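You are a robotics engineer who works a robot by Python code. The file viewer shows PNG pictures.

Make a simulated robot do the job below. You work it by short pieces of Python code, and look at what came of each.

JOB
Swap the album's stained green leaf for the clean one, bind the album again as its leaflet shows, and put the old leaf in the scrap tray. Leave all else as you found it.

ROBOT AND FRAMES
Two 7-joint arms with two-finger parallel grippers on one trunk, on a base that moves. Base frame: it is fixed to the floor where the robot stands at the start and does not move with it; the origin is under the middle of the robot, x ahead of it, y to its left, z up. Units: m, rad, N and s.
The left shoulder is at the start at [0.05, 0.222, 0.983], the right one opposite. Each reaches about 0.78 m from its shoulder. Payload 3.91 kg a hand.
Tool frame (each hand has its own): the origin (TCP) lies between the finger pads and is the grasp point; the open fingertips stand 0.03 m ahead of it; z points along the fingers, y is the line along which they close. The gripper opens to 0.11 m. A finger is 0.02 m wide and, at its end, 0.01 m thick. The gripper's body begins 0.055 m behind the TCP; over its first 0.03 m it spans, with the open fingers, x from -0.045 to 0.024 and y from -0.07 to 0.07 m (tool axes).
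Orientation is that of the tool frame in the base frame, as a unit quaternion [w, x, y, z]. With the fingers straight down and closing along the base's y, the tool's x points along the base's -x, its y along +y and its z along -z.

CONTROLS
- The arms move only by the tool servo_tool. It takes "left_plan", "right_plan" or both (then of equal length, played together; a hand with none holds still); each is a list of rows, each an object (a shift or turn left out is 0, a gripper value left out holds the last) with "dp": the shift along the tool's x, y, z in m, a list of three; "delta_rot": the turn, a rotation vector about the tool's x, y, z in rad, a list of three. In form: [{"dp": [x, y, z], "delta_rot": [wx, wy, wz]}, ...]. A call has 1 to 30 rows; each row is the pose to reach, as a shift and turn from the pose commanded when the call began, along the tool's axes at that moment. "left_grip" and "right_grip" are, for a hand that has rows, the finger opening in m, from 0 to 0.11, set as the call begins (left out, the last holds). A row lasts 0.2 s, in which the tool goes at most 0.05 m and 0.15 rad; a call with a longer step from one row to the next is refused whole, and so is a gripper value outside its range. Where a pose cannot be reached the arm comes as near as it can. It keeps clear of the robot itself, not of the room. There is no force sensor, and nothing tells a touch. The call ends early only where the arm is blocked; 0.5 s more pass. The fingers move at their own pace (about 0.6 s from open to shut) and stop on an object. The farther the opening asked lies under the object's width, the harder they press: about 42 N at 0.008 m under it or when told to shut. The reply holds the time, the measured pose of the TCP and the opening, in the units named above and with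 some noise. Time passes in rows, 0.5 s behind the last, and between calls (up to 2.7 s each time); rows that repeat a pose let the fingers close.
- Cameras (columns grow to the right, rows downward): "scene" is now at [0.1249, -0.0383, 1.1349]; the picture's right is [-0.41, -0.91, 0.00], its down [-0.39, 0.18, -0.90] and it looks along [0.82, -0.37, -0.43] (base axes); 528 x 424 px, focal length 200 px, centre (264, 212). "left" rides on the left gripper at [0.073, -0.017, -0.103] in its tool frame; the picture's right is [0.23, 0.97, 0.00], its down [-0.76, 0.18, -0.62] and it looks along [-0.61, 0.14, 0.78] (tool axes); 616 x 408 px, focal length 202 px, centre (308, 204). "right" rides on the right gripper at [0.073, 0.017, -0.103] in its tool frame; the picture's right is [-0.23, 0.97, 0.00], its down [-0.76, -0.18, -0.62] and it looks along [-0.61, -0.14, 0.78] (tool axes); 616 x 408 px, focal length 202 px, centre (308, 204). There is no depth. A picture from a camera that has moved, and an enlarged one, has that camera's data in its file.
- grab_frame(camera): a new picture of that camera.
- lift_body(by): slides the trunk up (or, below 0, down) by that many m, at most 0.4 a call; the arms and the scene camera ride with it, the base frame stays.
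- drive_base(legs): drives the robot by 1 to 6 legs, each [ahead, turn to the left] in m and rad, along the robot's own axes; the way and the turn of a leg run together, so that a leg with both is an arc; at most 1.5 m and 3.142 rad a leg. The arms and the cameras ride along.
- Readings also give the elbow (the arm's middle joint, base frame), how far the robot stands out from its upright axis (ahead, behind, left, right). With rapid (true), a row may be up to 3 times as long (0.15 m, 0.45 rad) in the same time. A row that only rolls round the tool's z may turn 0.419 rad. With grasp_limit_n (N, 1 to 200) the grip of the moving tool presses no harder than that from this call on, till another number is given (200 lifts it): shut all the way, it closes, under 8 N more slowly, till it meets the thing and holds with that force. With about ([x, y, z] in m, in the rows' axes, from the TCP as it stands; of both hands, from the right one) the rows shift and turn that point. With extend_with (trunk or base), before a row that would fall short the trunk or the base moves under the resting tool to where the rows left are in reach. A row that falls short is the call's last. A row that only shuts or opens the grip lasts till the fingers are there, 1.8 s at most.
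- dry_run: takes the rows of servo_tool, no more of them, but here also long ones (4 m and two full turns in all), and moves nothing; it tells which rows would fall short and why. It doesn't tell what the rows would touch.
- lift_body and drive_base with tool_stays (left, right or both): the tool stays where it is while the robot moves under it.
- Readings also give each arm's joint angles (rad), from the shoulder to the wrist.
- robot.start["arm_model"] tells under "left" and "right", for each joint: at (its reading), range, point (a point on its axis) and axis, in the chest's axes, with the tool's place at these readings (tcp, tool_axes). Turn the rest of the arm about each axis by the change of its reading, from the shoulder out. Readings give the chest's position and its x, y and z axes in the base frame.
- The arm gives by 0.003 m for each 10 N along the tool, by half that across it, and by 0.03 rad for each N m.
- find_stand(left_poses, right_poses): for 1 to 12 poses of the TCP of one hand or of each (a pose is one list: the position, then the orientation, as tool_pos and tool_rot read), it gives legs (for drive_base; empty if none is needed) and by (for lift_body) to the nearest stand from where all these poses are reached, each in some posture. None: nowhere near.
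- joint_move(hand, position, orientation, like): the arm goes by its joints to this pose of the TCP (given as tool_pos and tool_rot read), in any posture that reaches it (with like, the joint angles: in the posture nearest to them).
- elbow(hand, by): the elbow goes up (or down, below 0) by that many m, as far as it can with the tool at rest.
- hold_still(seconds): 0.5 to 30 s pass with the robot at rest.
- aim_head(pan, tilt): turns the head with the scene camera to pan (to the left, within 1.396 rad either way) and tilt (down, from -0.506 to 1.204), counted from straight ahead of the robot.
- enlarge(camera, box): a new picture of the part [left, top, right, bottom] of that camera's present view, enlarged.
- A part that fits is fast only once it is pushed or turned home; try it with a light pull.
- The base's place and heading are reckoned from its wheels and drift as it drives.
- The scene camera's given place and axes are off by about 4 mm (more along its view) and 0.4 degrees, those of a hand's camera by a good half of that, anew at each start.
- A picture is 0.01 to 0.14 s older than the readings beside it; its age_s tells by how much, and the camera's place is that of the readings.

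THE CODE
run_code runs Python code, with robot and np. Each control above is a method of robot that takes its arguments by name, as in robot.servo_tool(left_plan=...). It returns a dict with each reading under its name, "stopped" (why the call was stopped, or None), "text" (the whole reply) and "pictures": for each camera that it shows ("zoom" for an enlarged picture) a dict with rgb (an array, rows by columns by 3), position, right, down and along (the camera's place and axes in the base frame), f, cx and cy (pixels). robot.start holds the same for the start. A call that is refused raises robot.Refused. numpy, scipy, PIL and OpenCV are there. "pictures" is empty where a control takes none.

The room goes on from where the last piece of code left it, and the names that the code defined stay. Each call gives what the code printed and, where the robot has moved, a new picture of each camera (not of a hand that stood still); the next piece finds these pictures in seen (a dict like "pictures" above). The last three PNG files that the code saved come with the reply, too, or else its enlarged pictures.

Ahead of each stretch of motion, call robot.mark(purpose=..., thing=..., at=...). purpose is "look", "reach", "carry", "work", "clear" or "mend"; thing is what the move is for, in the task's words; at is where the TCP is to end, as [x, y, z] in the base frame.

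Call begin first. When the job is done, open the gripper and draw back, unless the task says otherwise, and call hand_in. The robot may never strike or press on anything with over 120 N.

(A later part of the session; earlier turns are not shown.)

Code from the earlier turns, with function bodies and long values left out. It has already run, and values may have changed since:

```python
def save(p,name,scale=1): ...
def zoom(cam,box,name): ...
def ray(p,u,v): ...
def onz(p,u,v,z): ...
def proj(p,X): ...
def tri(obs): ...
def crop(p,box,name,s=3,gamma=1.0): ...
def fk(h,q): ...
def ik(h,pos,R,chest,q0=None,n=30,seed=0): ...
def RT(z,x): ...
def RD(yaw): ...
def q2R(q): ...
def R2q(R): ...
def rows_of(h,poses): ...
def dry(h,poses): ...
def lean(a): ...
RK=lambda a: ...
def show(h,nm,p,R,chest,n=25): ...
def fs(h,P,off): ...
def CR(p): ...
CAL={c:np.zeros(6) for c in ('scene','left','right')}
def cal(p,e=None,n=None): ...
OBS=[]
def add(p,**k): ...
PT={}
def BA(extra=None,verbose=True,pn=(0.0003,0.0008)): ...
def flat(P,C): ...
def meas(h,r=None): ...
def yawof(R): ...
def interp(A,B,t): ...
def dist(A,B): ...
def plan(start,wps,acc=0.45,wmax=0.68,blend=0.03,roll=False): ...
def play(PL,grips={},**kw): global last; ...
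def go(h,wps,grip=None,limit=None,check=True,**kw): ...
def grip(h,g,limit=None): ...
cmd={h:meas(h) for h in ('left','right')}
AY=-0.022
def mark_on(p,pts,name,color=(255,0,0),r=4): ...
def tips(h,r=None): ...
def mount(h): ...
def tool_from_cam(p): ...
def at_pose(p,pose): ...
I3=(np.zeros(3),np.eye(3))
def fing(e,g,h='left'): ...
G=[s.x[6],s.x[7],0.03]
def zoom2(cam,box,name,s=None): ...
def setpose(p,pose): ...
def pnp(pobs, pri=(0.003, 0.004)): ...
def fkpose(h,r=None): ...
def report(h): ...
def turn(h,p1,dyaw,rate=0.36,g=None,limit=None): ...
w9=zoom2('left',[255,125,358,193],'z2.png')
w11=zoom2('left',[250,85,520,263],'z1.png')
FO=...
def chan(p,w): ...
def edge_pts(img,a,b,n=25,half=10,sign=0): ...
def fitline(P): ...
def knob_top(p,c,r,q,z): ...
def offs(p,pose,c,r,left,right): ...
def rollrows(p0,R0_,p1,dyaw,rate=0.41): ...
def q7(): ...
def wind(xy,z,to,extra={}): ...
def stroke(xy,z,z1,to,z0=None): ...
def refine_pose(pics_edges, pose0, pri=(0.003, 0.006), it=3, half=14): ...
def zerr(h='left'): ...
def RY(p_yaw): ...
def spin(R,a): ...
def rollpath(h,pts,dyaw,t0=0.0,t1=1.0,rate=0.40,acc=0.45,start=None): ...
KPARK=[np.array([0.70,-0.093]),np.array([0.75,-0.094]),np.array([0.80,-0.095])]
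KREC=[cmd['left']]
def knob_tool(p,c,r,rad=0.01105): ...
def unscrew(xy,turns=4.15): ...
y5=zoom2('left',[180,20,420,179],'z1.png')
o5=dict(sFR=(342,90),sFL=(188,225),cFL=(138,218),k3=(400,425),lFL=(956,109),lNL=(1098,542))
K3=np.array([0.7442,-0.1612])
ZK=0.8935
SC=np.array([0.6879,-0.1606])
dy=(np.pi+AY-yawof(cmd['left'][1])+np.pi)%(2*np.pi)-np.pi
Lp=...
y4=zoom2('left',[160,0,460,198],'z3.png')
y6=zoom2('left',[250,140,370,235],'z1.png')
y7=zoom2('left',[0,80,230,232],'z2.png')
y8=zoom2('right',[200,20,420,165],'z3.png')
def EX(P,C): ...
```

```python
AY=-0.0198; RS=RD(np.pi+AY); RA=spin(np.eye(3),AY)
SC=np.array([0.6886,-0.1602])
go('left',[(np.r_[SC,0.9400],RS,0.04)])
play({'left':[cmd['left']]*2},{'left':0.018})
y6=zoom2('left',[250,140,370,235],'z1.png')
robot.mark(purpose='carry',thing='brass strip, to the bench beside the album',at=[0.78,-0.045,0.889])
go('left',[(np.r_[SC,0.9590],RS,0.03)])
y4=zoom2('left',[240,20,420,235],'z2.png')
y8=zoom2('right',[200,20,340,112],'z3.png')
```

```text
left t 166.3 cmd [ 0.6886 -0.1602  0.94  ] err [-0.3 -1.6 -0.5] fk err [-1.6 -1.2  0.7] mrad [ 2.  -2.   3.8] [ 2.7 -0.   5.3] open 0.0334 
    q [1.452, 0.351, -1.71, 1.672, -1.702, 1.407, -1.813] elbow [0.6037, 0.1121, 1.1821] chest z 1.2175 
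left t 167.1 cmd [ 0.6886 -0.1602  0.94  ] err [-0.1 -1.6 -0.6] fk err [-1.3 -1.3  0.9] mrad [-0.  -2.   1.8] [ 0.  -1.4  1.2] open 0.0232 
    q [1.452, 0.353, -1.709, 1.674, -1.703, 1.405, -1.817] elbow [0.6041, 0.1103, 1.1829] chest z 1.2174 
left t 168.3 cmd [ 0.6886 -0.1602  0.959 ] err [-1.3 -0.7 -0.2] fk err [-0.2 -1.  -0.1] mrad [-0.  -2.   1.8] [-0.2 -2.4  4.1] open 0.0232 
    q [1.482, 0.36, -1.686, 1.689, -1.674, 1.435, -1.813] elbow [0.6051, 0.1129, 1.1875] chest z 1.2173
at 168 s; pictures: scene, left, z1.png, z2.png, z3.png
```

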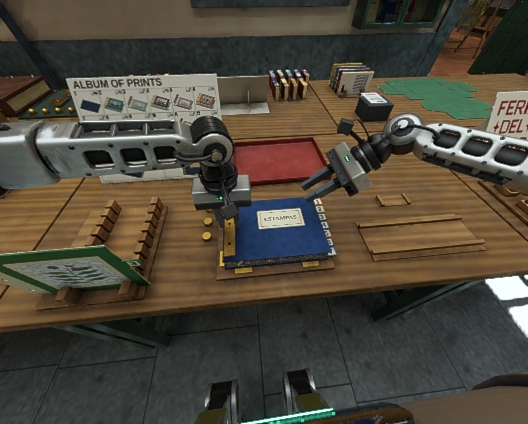

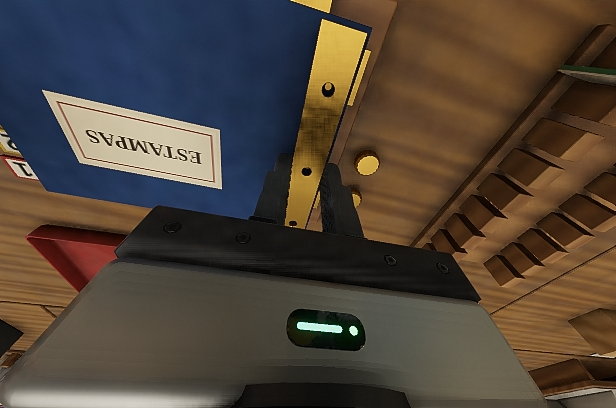

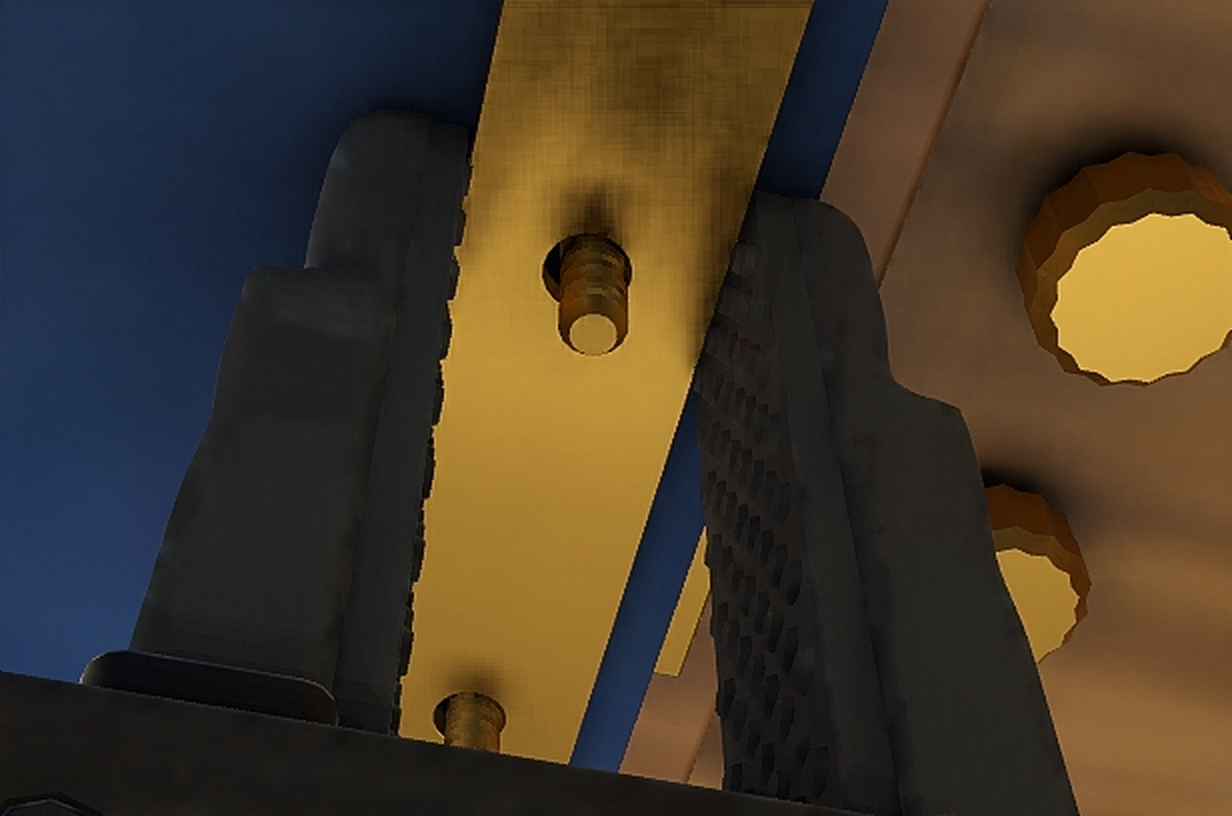

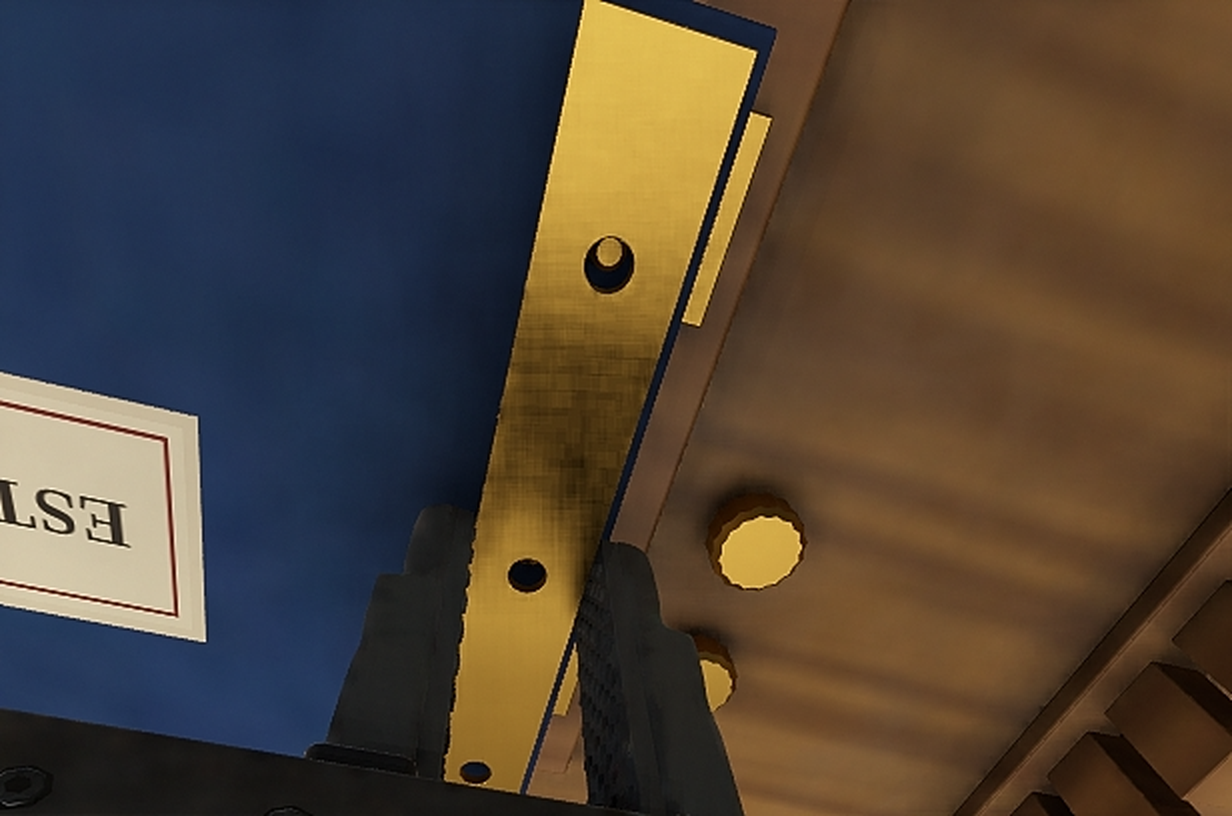

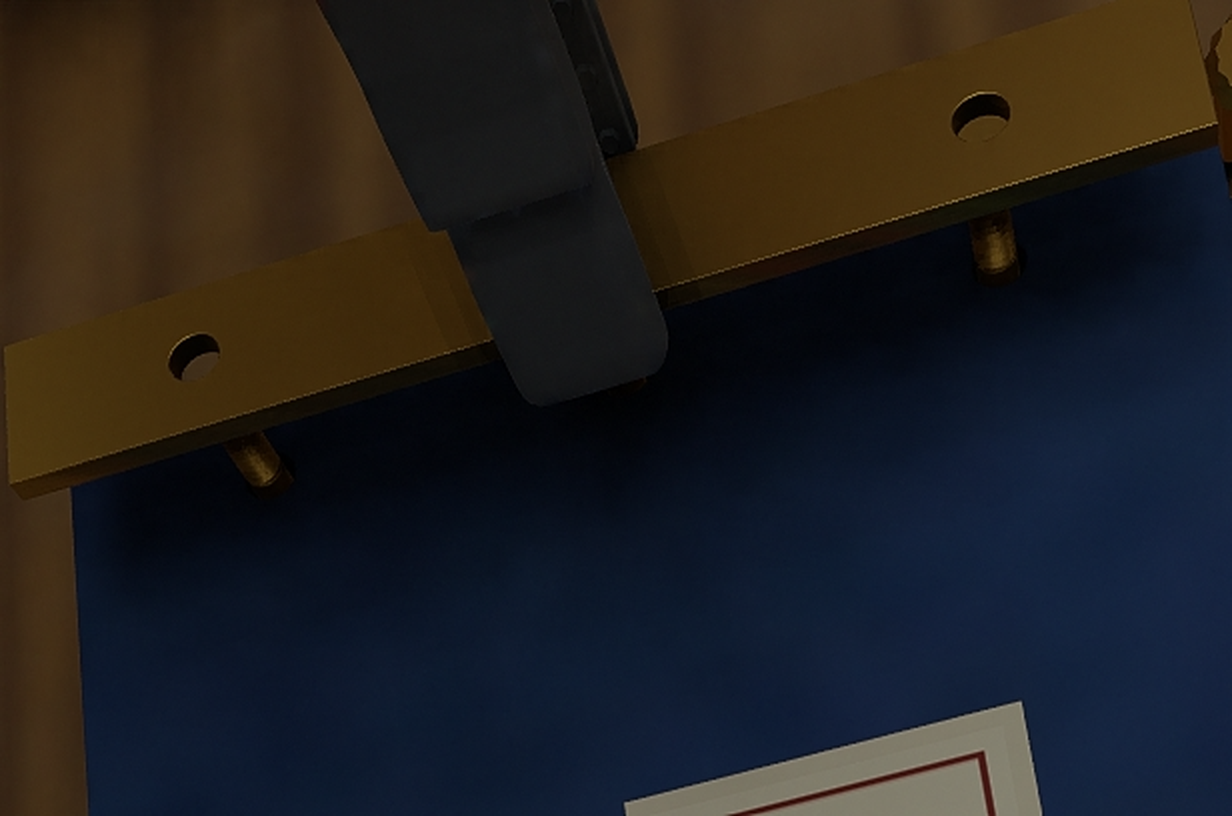

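```python
REF_strip=y4
SP=[np.array([0.78,-0.046]),np.array([0.78,-0.002])]
Lp=plan(cmd['left'],[(np.r_[SC,0.972],RS,0.1,0.008),(np.r_[SP[0],0.955],RS,0.15),(np.r_[SP[0],0.90],RS,0.12,0.005),(np.r_[SP[0],0.8880],RS,0.03)])
RR=RD(np.pi/2+AY)
T1=np.array([0.7537,-0.4045])
Rp=plan(cmd['right'],[(np.r_[T1,0.99],RR,0.15),(np.r_[T1,0.955],RR,0.08)])
print(len(Lp),len(Rp),dry('right',Rp))
play({'left':Lp,'right':Rp},{'right':0.03})
y6=zoom2('left',[250,140,370,235],'z1.png')
t1a=zoom2('right',[255,125,358,193],'z2.png')
t1b=zoom2('right',[100,0,420,212],'z3.png')
mark_on(t1b,[PT[n] for n in ['cFR','cNR','lFR','lNR','t1F','t1N','t2F','t2N','t3F','t3N']],'z3.png')
```

```text
10 13 every row is in reach
left t 171.3 cmd [ 0.78  -0.046  0.888] err [-2.4 -0.8  1.5] fk err [-3.  -0.7  2.5] mrad [-0.  -2.   1.8] [-0.7 -0.5  3.3] open 0.0232 
    q [1.368, 0.501, -1.723, 1.337, -1.691, 1.288, -2.288] elbow [0.5847, 0.1513, 1.1632] chest z 1.2203 
right t 171.3 cmd [ 0.7537 -0.4045  0.955 ] err [-0.4  1.9 -0.9] fk err [-1.1  1.1 -0.3] mrad [-2.8  2.9 -0. ] [-1.9  2.7  1.5] open 0.03 
    q [1.485, 0.73, -1.695, 1.571, -1.635, 1.393, -0.705] elbow [0.5518, -0.6007, 1.1971] chest z 1.2203
at 171 s; pictures: scene, right, left, z1.png, z2.png, z3.png
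```

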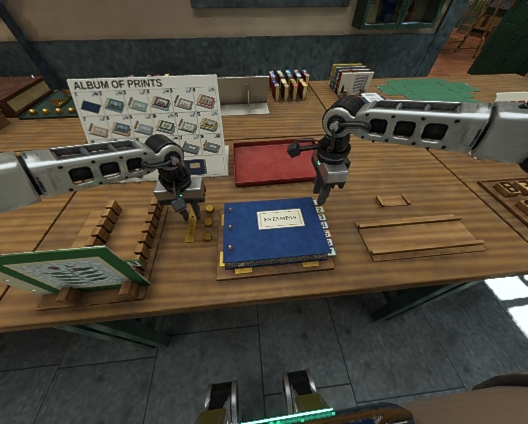

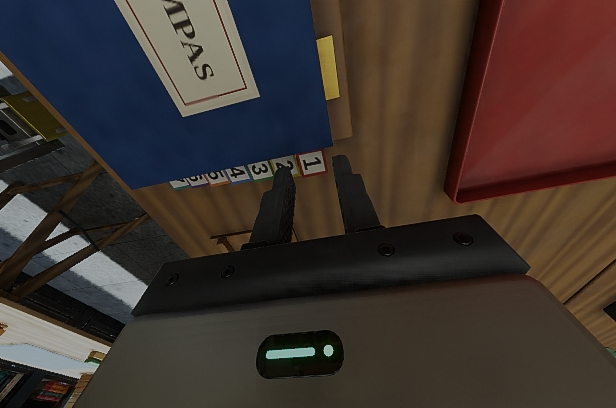

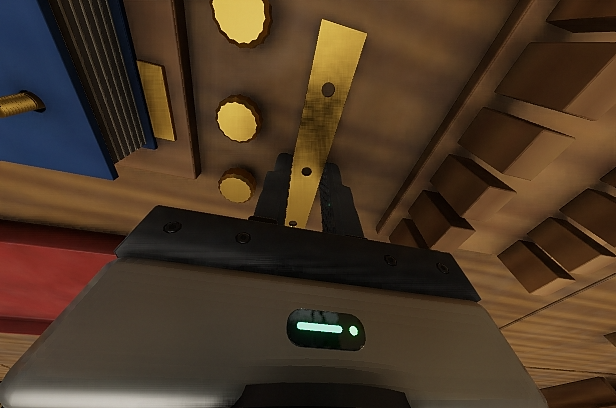

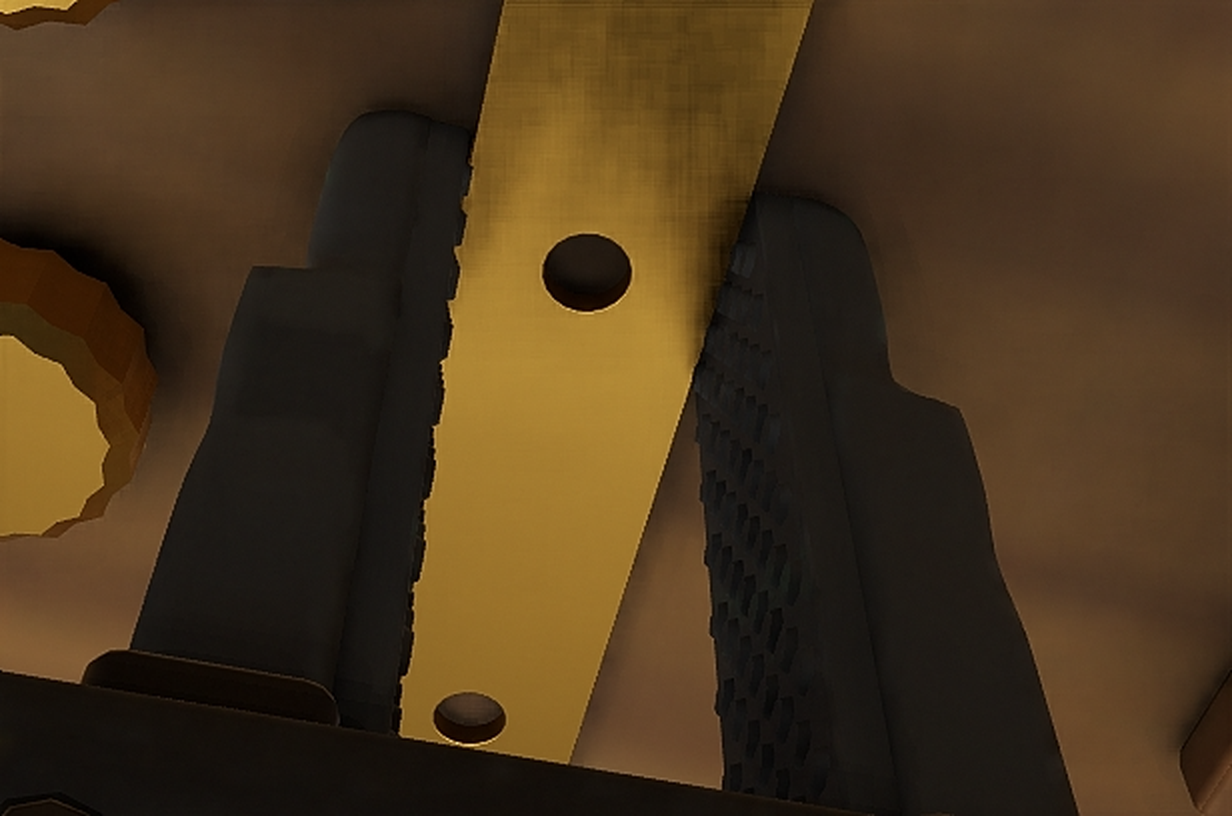

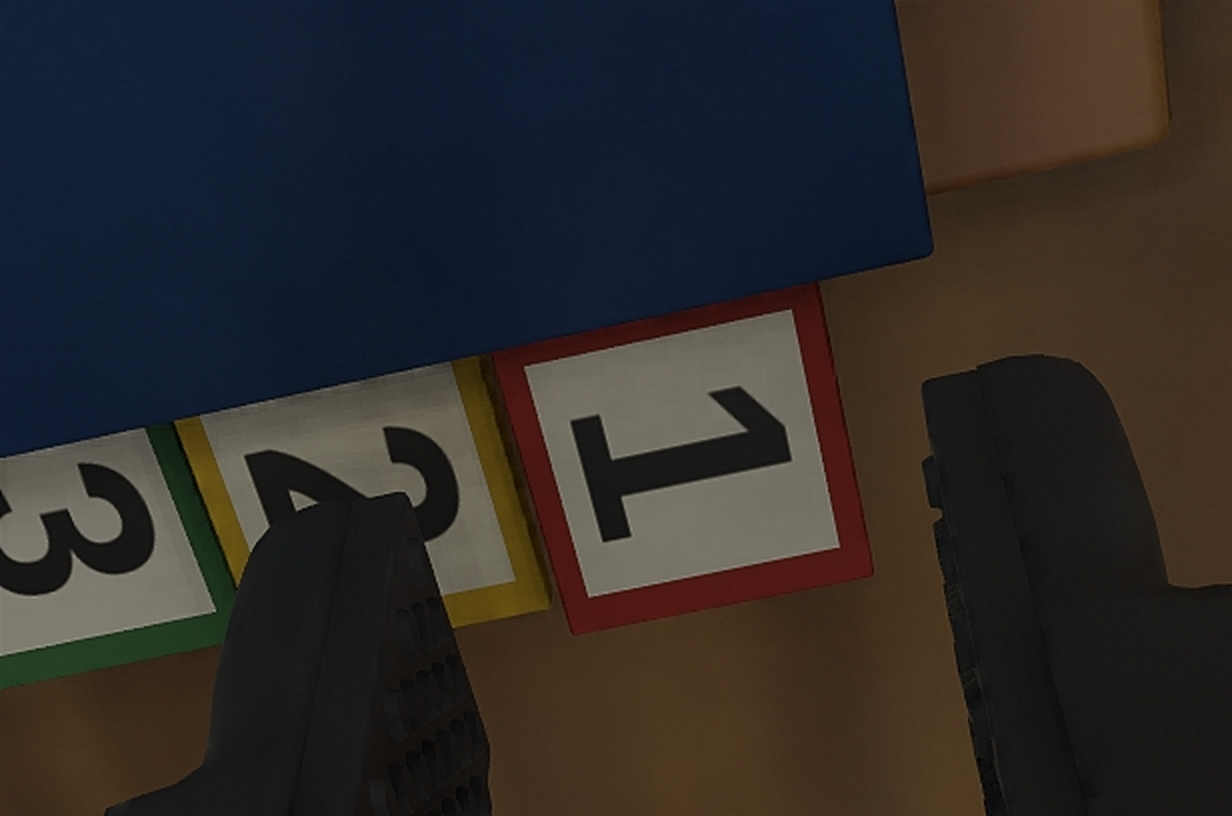

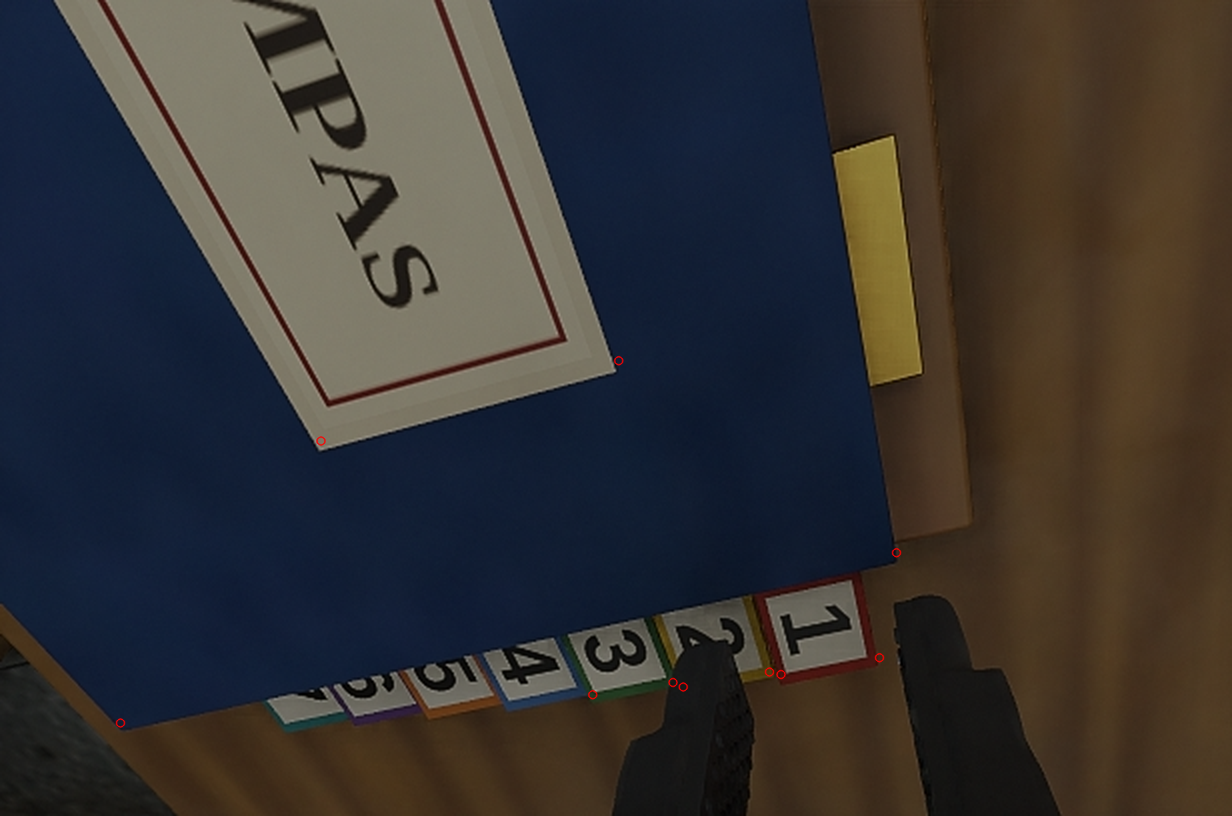

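```python
t1a['sig']=2
FO+=[(t1a,(1,-1),0.03,(406,491)),(t1a,(-1,-1),0.03,(491,750)),(t1a,(1,1),0.03,(921,381))]
add(t1a,cFR=(934,254),t1F=(874,574),t1N=(572,634),t2F=(550,608))
add(t1b,cFR=(896,563),cNR=(121,731),lFR=(616,372),lNR=(319,451))
BA(EX,pn=(0.001,0.004),verbose=False); print({c:np.round(CAL[c]*1000,1) for c in CAL},np.round(fing(CAL['right'],G,'right'),1))
P=pnp([(p,PT[n],uv) for p,n,uv in OBS if p.get('grp')==t1a['grp']],pri=(0.003,0.01)); print(P[0][0],np.round(P[1]*1000,1),P[2])
for n in ['p1','p2','p3','cFR','cNR','t1F','t1N','t2F','t2N']: print(n,PT[n])
q=cal(at_pose(t1a,P[0]))
for z in (0.906,0.907): print([onz(q,*uv,z) for uv in ((874,574),(572,634),(817,283),(493,353))])
side=zoom2('left',[0,30,200,190],'z1.png')
```

```text
{'scene': array([ 1. , -2. , 14. , -3.1,  0.7, -0.5]), 'left': array([ 0.8,  1.6, -3.6,  0.5,  0.6,  1.9]), 'right': array([-3.6, -1.1,  0.5,  1.7, -0.7, -2.7])} [-0.6 -0.2  0.7  0.6  0.1  0.  -0.3 -0.6 -0.5  0.3 -0.9 -0.1  0.9  0.2]
[ 0.7541 -0.4034  0.9538] [ 0.4  1.1 -1.2 -1.3  1.4 -1.4] 0.4752890586565284
p1 [ 0.6321 -0.1593  0.9242]
p2 [ 0.688  -0.1604  0.9242]
p3 [ 0.744  -0.1615  0.9243]
cFR [ 0.7722 -0.3924  0.9103]
cNR [ 0.5946 -0.3883  0.9103]
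t1F [ 0.7643 -0.4163  0.9064]
t1N [ 0.7424 -0.4155  0.9063]
t2F [ 0.7406 -0.4158  0.902 ]
t2N [ 0.7189 -0.4152  0.9022]
[array([ 0.7642, -0.4164,  0.906 ]), array([ 0.7423, -0.4159,  0.906 ]), array([ 0.7647, -0.3943,  0.906 ]), array([ 0.7429, -0.3938,  0.906 ])]
[array([ 0.7643, -0.4158,  0.907 ]), array([ 0.7425, -0.4153,  0.907 ]), array([ 0.7647, -0.3939,  0.907 ]), array([ 0.7431, -0.3934,  0.907 ])]
at 171 s; pictures: z1.png
```

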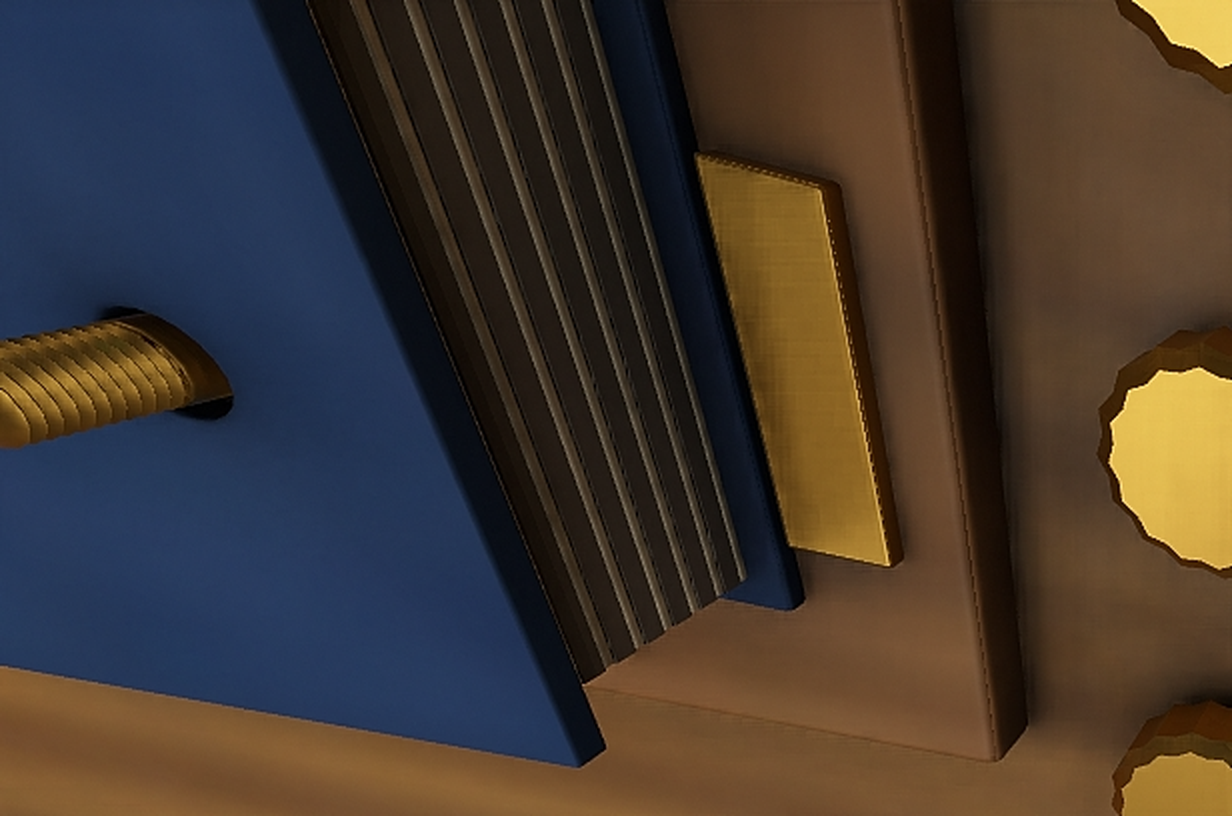

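```python
SREC=[cmd['left']]
robot.mark(purpose='clear',thing='brass strip',at=[0.78,-0.046,0.889])
play({'left':[(np.r_[SP[0],0.8895],RS)]*2},{'left':0.033})
OBSP=np.array([0.70,-0.112,0.995])
Lp=plan(cmd['left'],[(np.r_[SP[0],0.96],RS,0.15),(OBSP,RS,0.15)])
G1=np.array([0.7533,-0.4052,0.9336])
robot.mark(purpose='reach',thing='tab of the red leaf, to lift it with the spacer and cover that lie on it',at=list(map(float,G1)))
Rp=plan(cmd['right'],[(G1,RR,0.03)])
play({'left':Lp,'right':Rp})
t1a=zoom2('right',[255,125,358,193],'z2.png')
ob1=zoom2('left',[150,20,420,199],'z1.png')
mark_on(ob1,[PT[n] for n in ['cNL','cFL','p1','p2','p3','lNL','lFL','bLa','bLb','bLc','bLd']],'z1.png')
sc1=zoom2('scene',[205,180,345,292],'z3.png')
```

```text
left t 172.2 cmd [ 0.78   -0.046   0.8895] err [-1.4 -1.2  1.4] fk err [-3.7 -0.9  1.9] mrad [-0.  -2.   1.8] [ 0.6 -1.5  1. ] open 0.0333 
    q [1.37, 0.503, -1.723, 1.344, -1.693, 1.29, -2.285] elbow [0.583, 0.1527, 1.1604] chest z 1.2202 
left t 174.2 cmd [ 0.7   -0.112  0.995] err [-0.4 -1.5 -0.9] fk err [-1.9 -1.8  1.5] mrad [-0.  -4.   1.8] [-1.2 -2.3  3.1] open 0.0333 
    q [1.539, 0.506, -1.642, 1.754, -1.616, 1.489, -1.904] elbow [0.5891, 0.1537, 1.2088] chest z 1.2203 
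right t 174.2 cmd [ 0.7533 -0.4052  0.9336] err [0.1 0.1 0.2] fk err [-0.6  0.7  1.3] mrad [-1.4  1.4 -0. ] [-2.1  2.2  0.8] open 0.03 
    q [1.449, 0.723, -1.707, 1.552, -1.66, 1.356, -0.71] elbow [0.5518, -0.5997, 1.1891] chest z 1.2203
at 174 s; pictures: scene, right, left, z2.png, z1.png, z3.png
```

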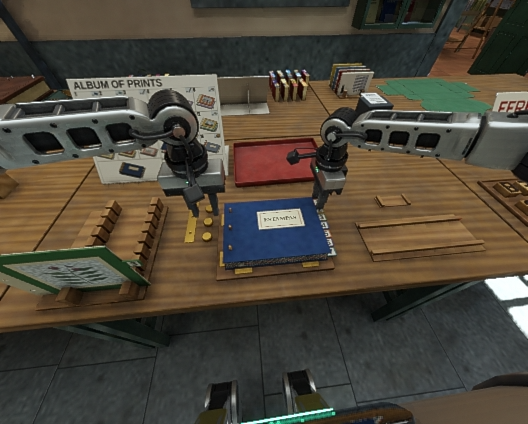

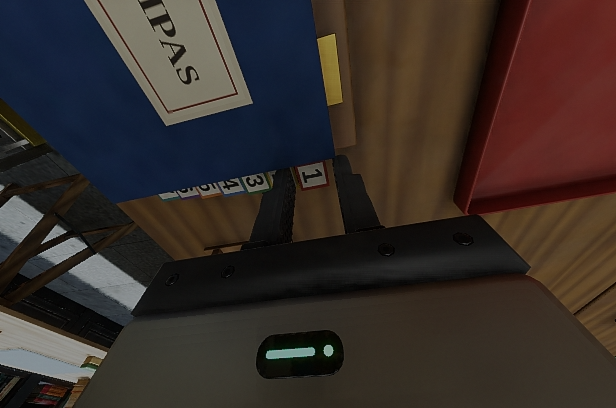

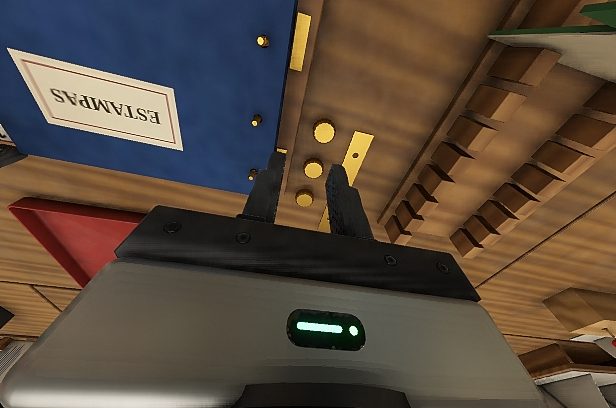

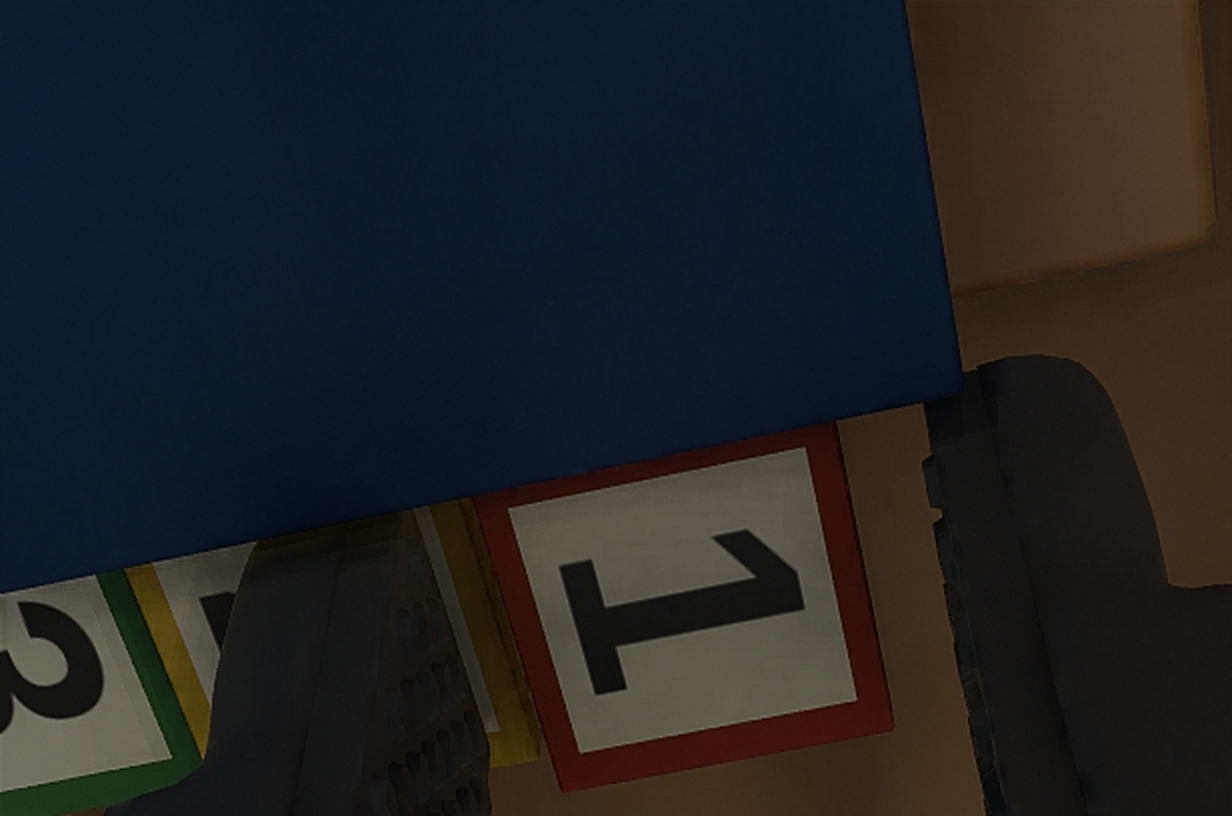

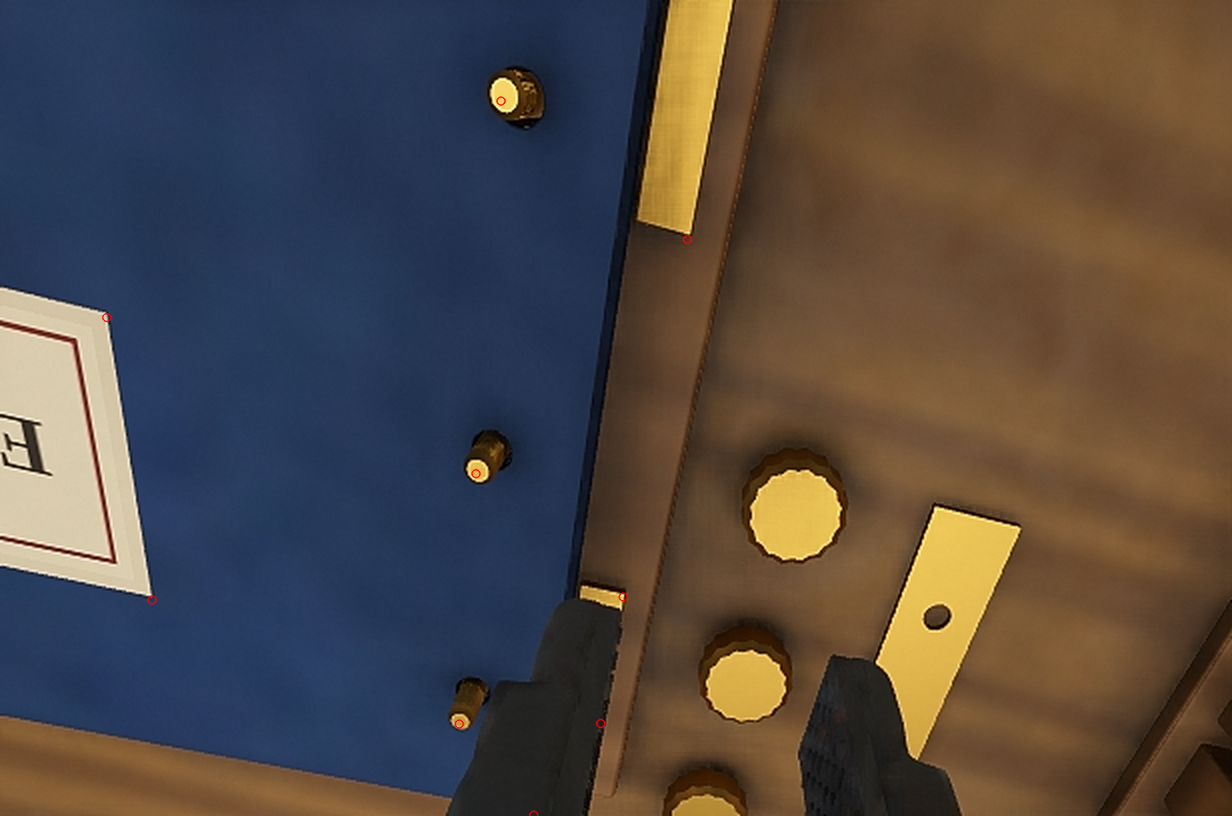

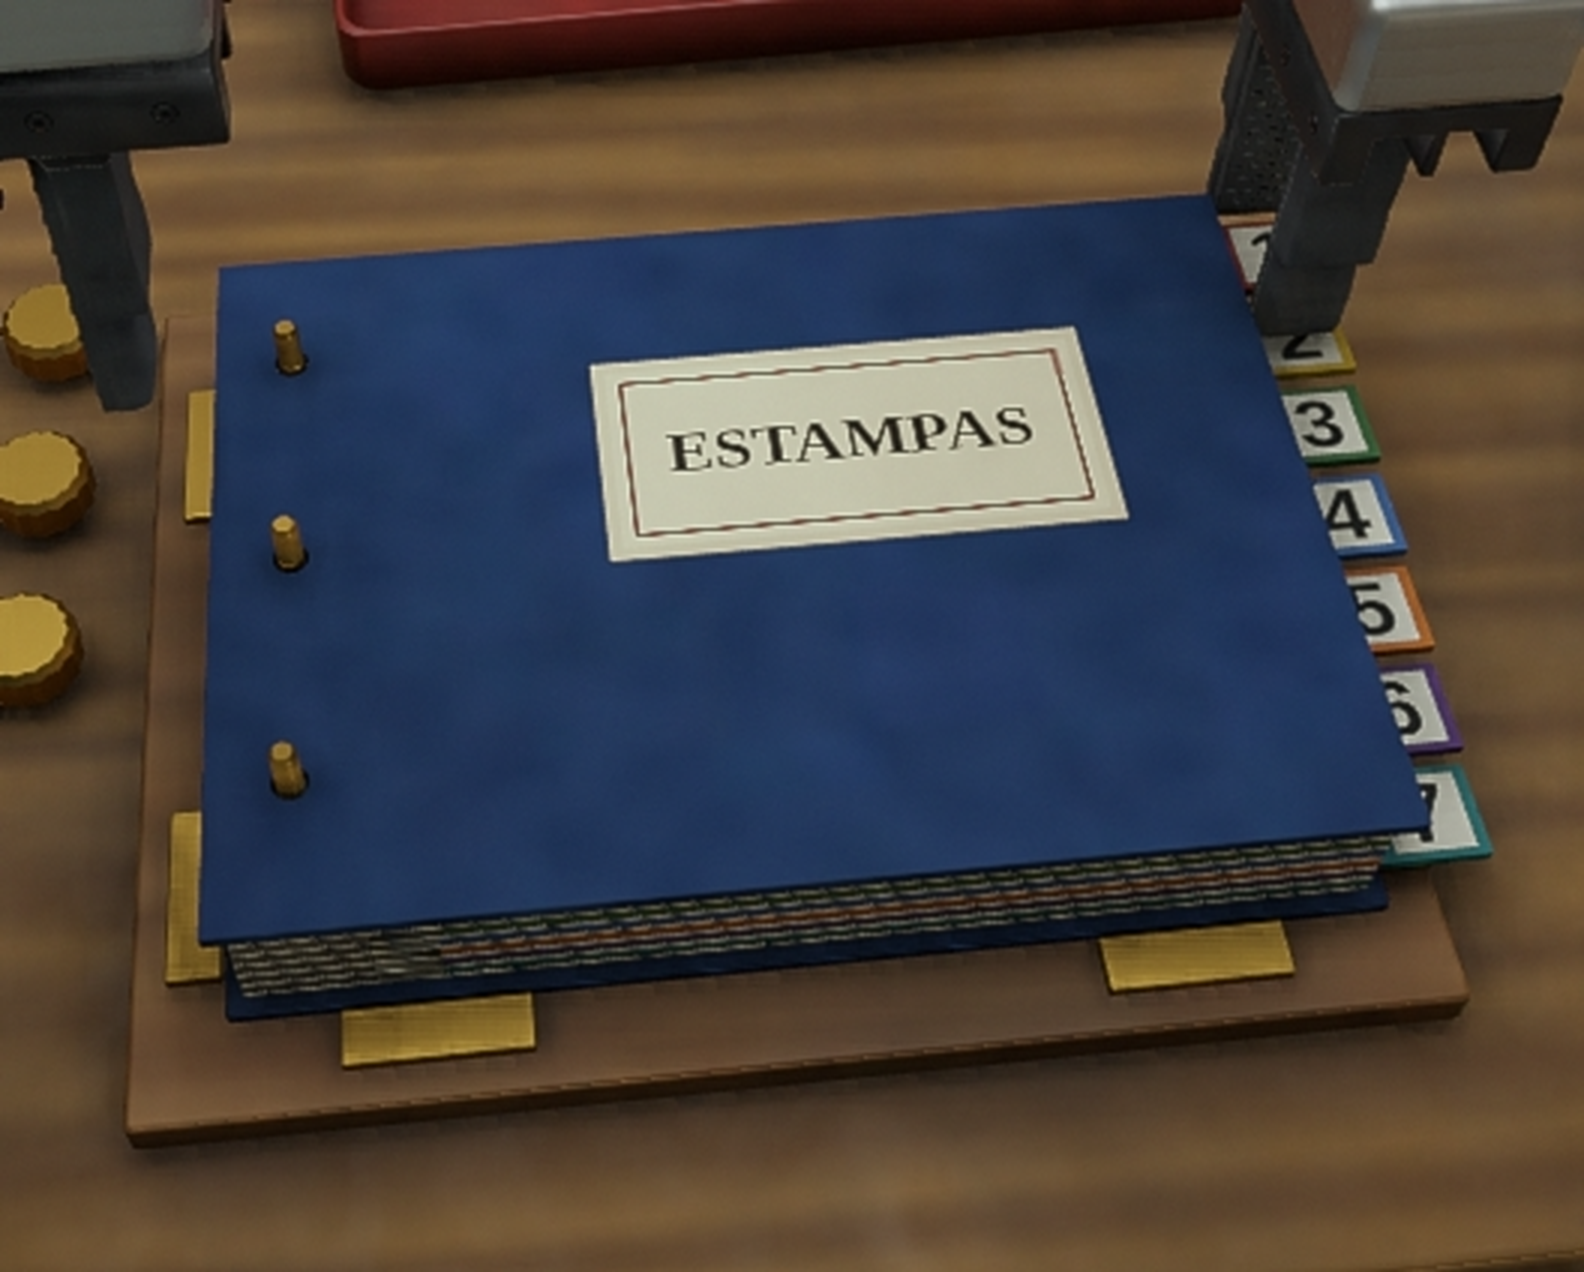

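```python
t1a['sig']=2; t1b=zoom2('right',[100,0,420,212],'z3.png')
def intool(p,uv,z): return onz(cal(at_pose(p,I3)),*uv,z)
for z in (0.026,0.027):
    a_,b_,c_,d_=[intool(t1a,uv,z) for uv in ((893,730),(562,792),(836,421),(471,498))]; print(z,a_,b_,c_,d_,np.linalg.norm(a_-b_))
```

```text
0.026 [-0.0114  0.0103  0.026 ] [-0.0113 -0.0112  0.026 ] [0.0103 0.0105 0.026 ] [ 0.0103 -0.0113  0.026 ] 0.021516189434064265
0.027 [-0.0121  0.0102  0.027 ] [-0.012  -0.0114  0.027 ] [0.0098 0.0105 0.027 ] [ 0.0098 -0.0115  0.027 ] 0.021684344130874913
at 174 s; pictures: z3.png
```

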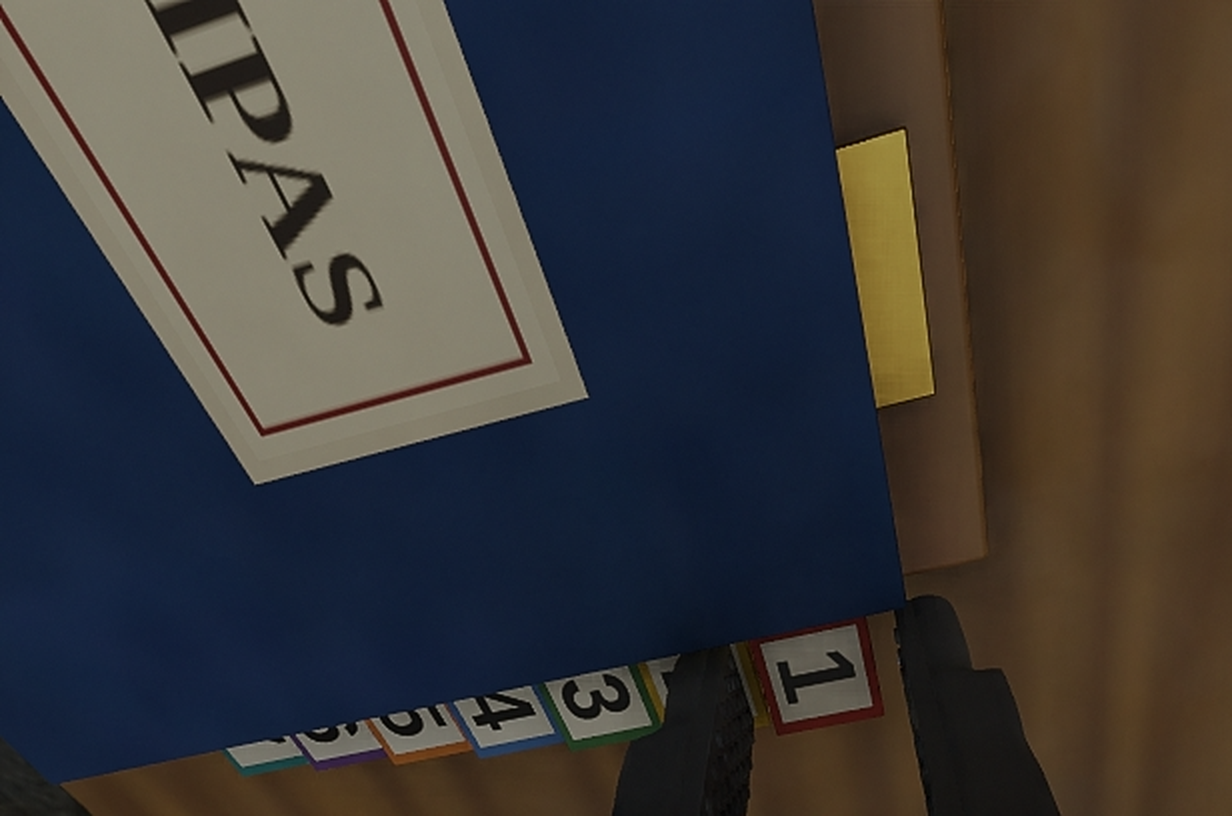

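```python
P=pnp([(t1b,PT[n],uv) for n,uv in dict(cFR=(904,607),cNR=(61,783),lFR=(588,397),lNR=(256,485)).items()]+[(t1a,PT['t1F'],(893,730)),(t1a,PT['t1N'],(562,792))],pri=(0.003,0.01)); print(P[0][0],np.round(P[1]*1000,1),P[2])
G1=G1+[-0.0004,0,-0.0004]
play({'right':[(G1,RR)]*3},{'right':0.008})
t1c=zoom2('right',[100,0,420,212],None)
robot.mark(purpose='carry',thing='red leaf with spacer and cover, to the rest on the right',at=[0.71,-0.79,0.905])
go('right',[(G1+[0,0,0.006],RR,0.012)])
t1d=zoom2('right',[100,0,420,212],'z2.png')
ob2=zoom2('left',[150,20,420,199],'z1.png')
sc2=zoom2('scene',[205,180,345,292],'z3.png')
```

```text
[ 0.7546 -0.4041  0.9335] [ 1.3  1.1 -0.1  6.6 12.  -6.1] 0.7890983282599195
right t 175.2 cmd [ 0.7529 -0.4052  0.9332] err [0.6 0.1 0.4] fk err [-0.1  1.3  1.8] mrad [-1.4  1.4 -0. ] [-1.1  3.3  0.4] open 0.0209 
    q [1.449, 0.721, -1.707, 1.55, -1.658, 1.356, -0.71] elbow [0.5518, -0.5997, 1.1891] chest z 1.2203 
right t 176.2 cmd [ 0.7529 -0.4052  0.9392] err [-0.6  0.6 -1.7] fk err [-1.9  0.8 -0.6] mrad [-7.1 -1.3 -0. ] [-9.2  1.5  1.8] open 0.0209 
    q [1.457, 0.726, -1.707, 1.566, -1.662, 1.367, -0.7] elbow [0.5548, -0.6021, 1.1913] chest z 1.2202
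at 176 s; pictures: scene, right, z2.png, z1.png, z3.png
```

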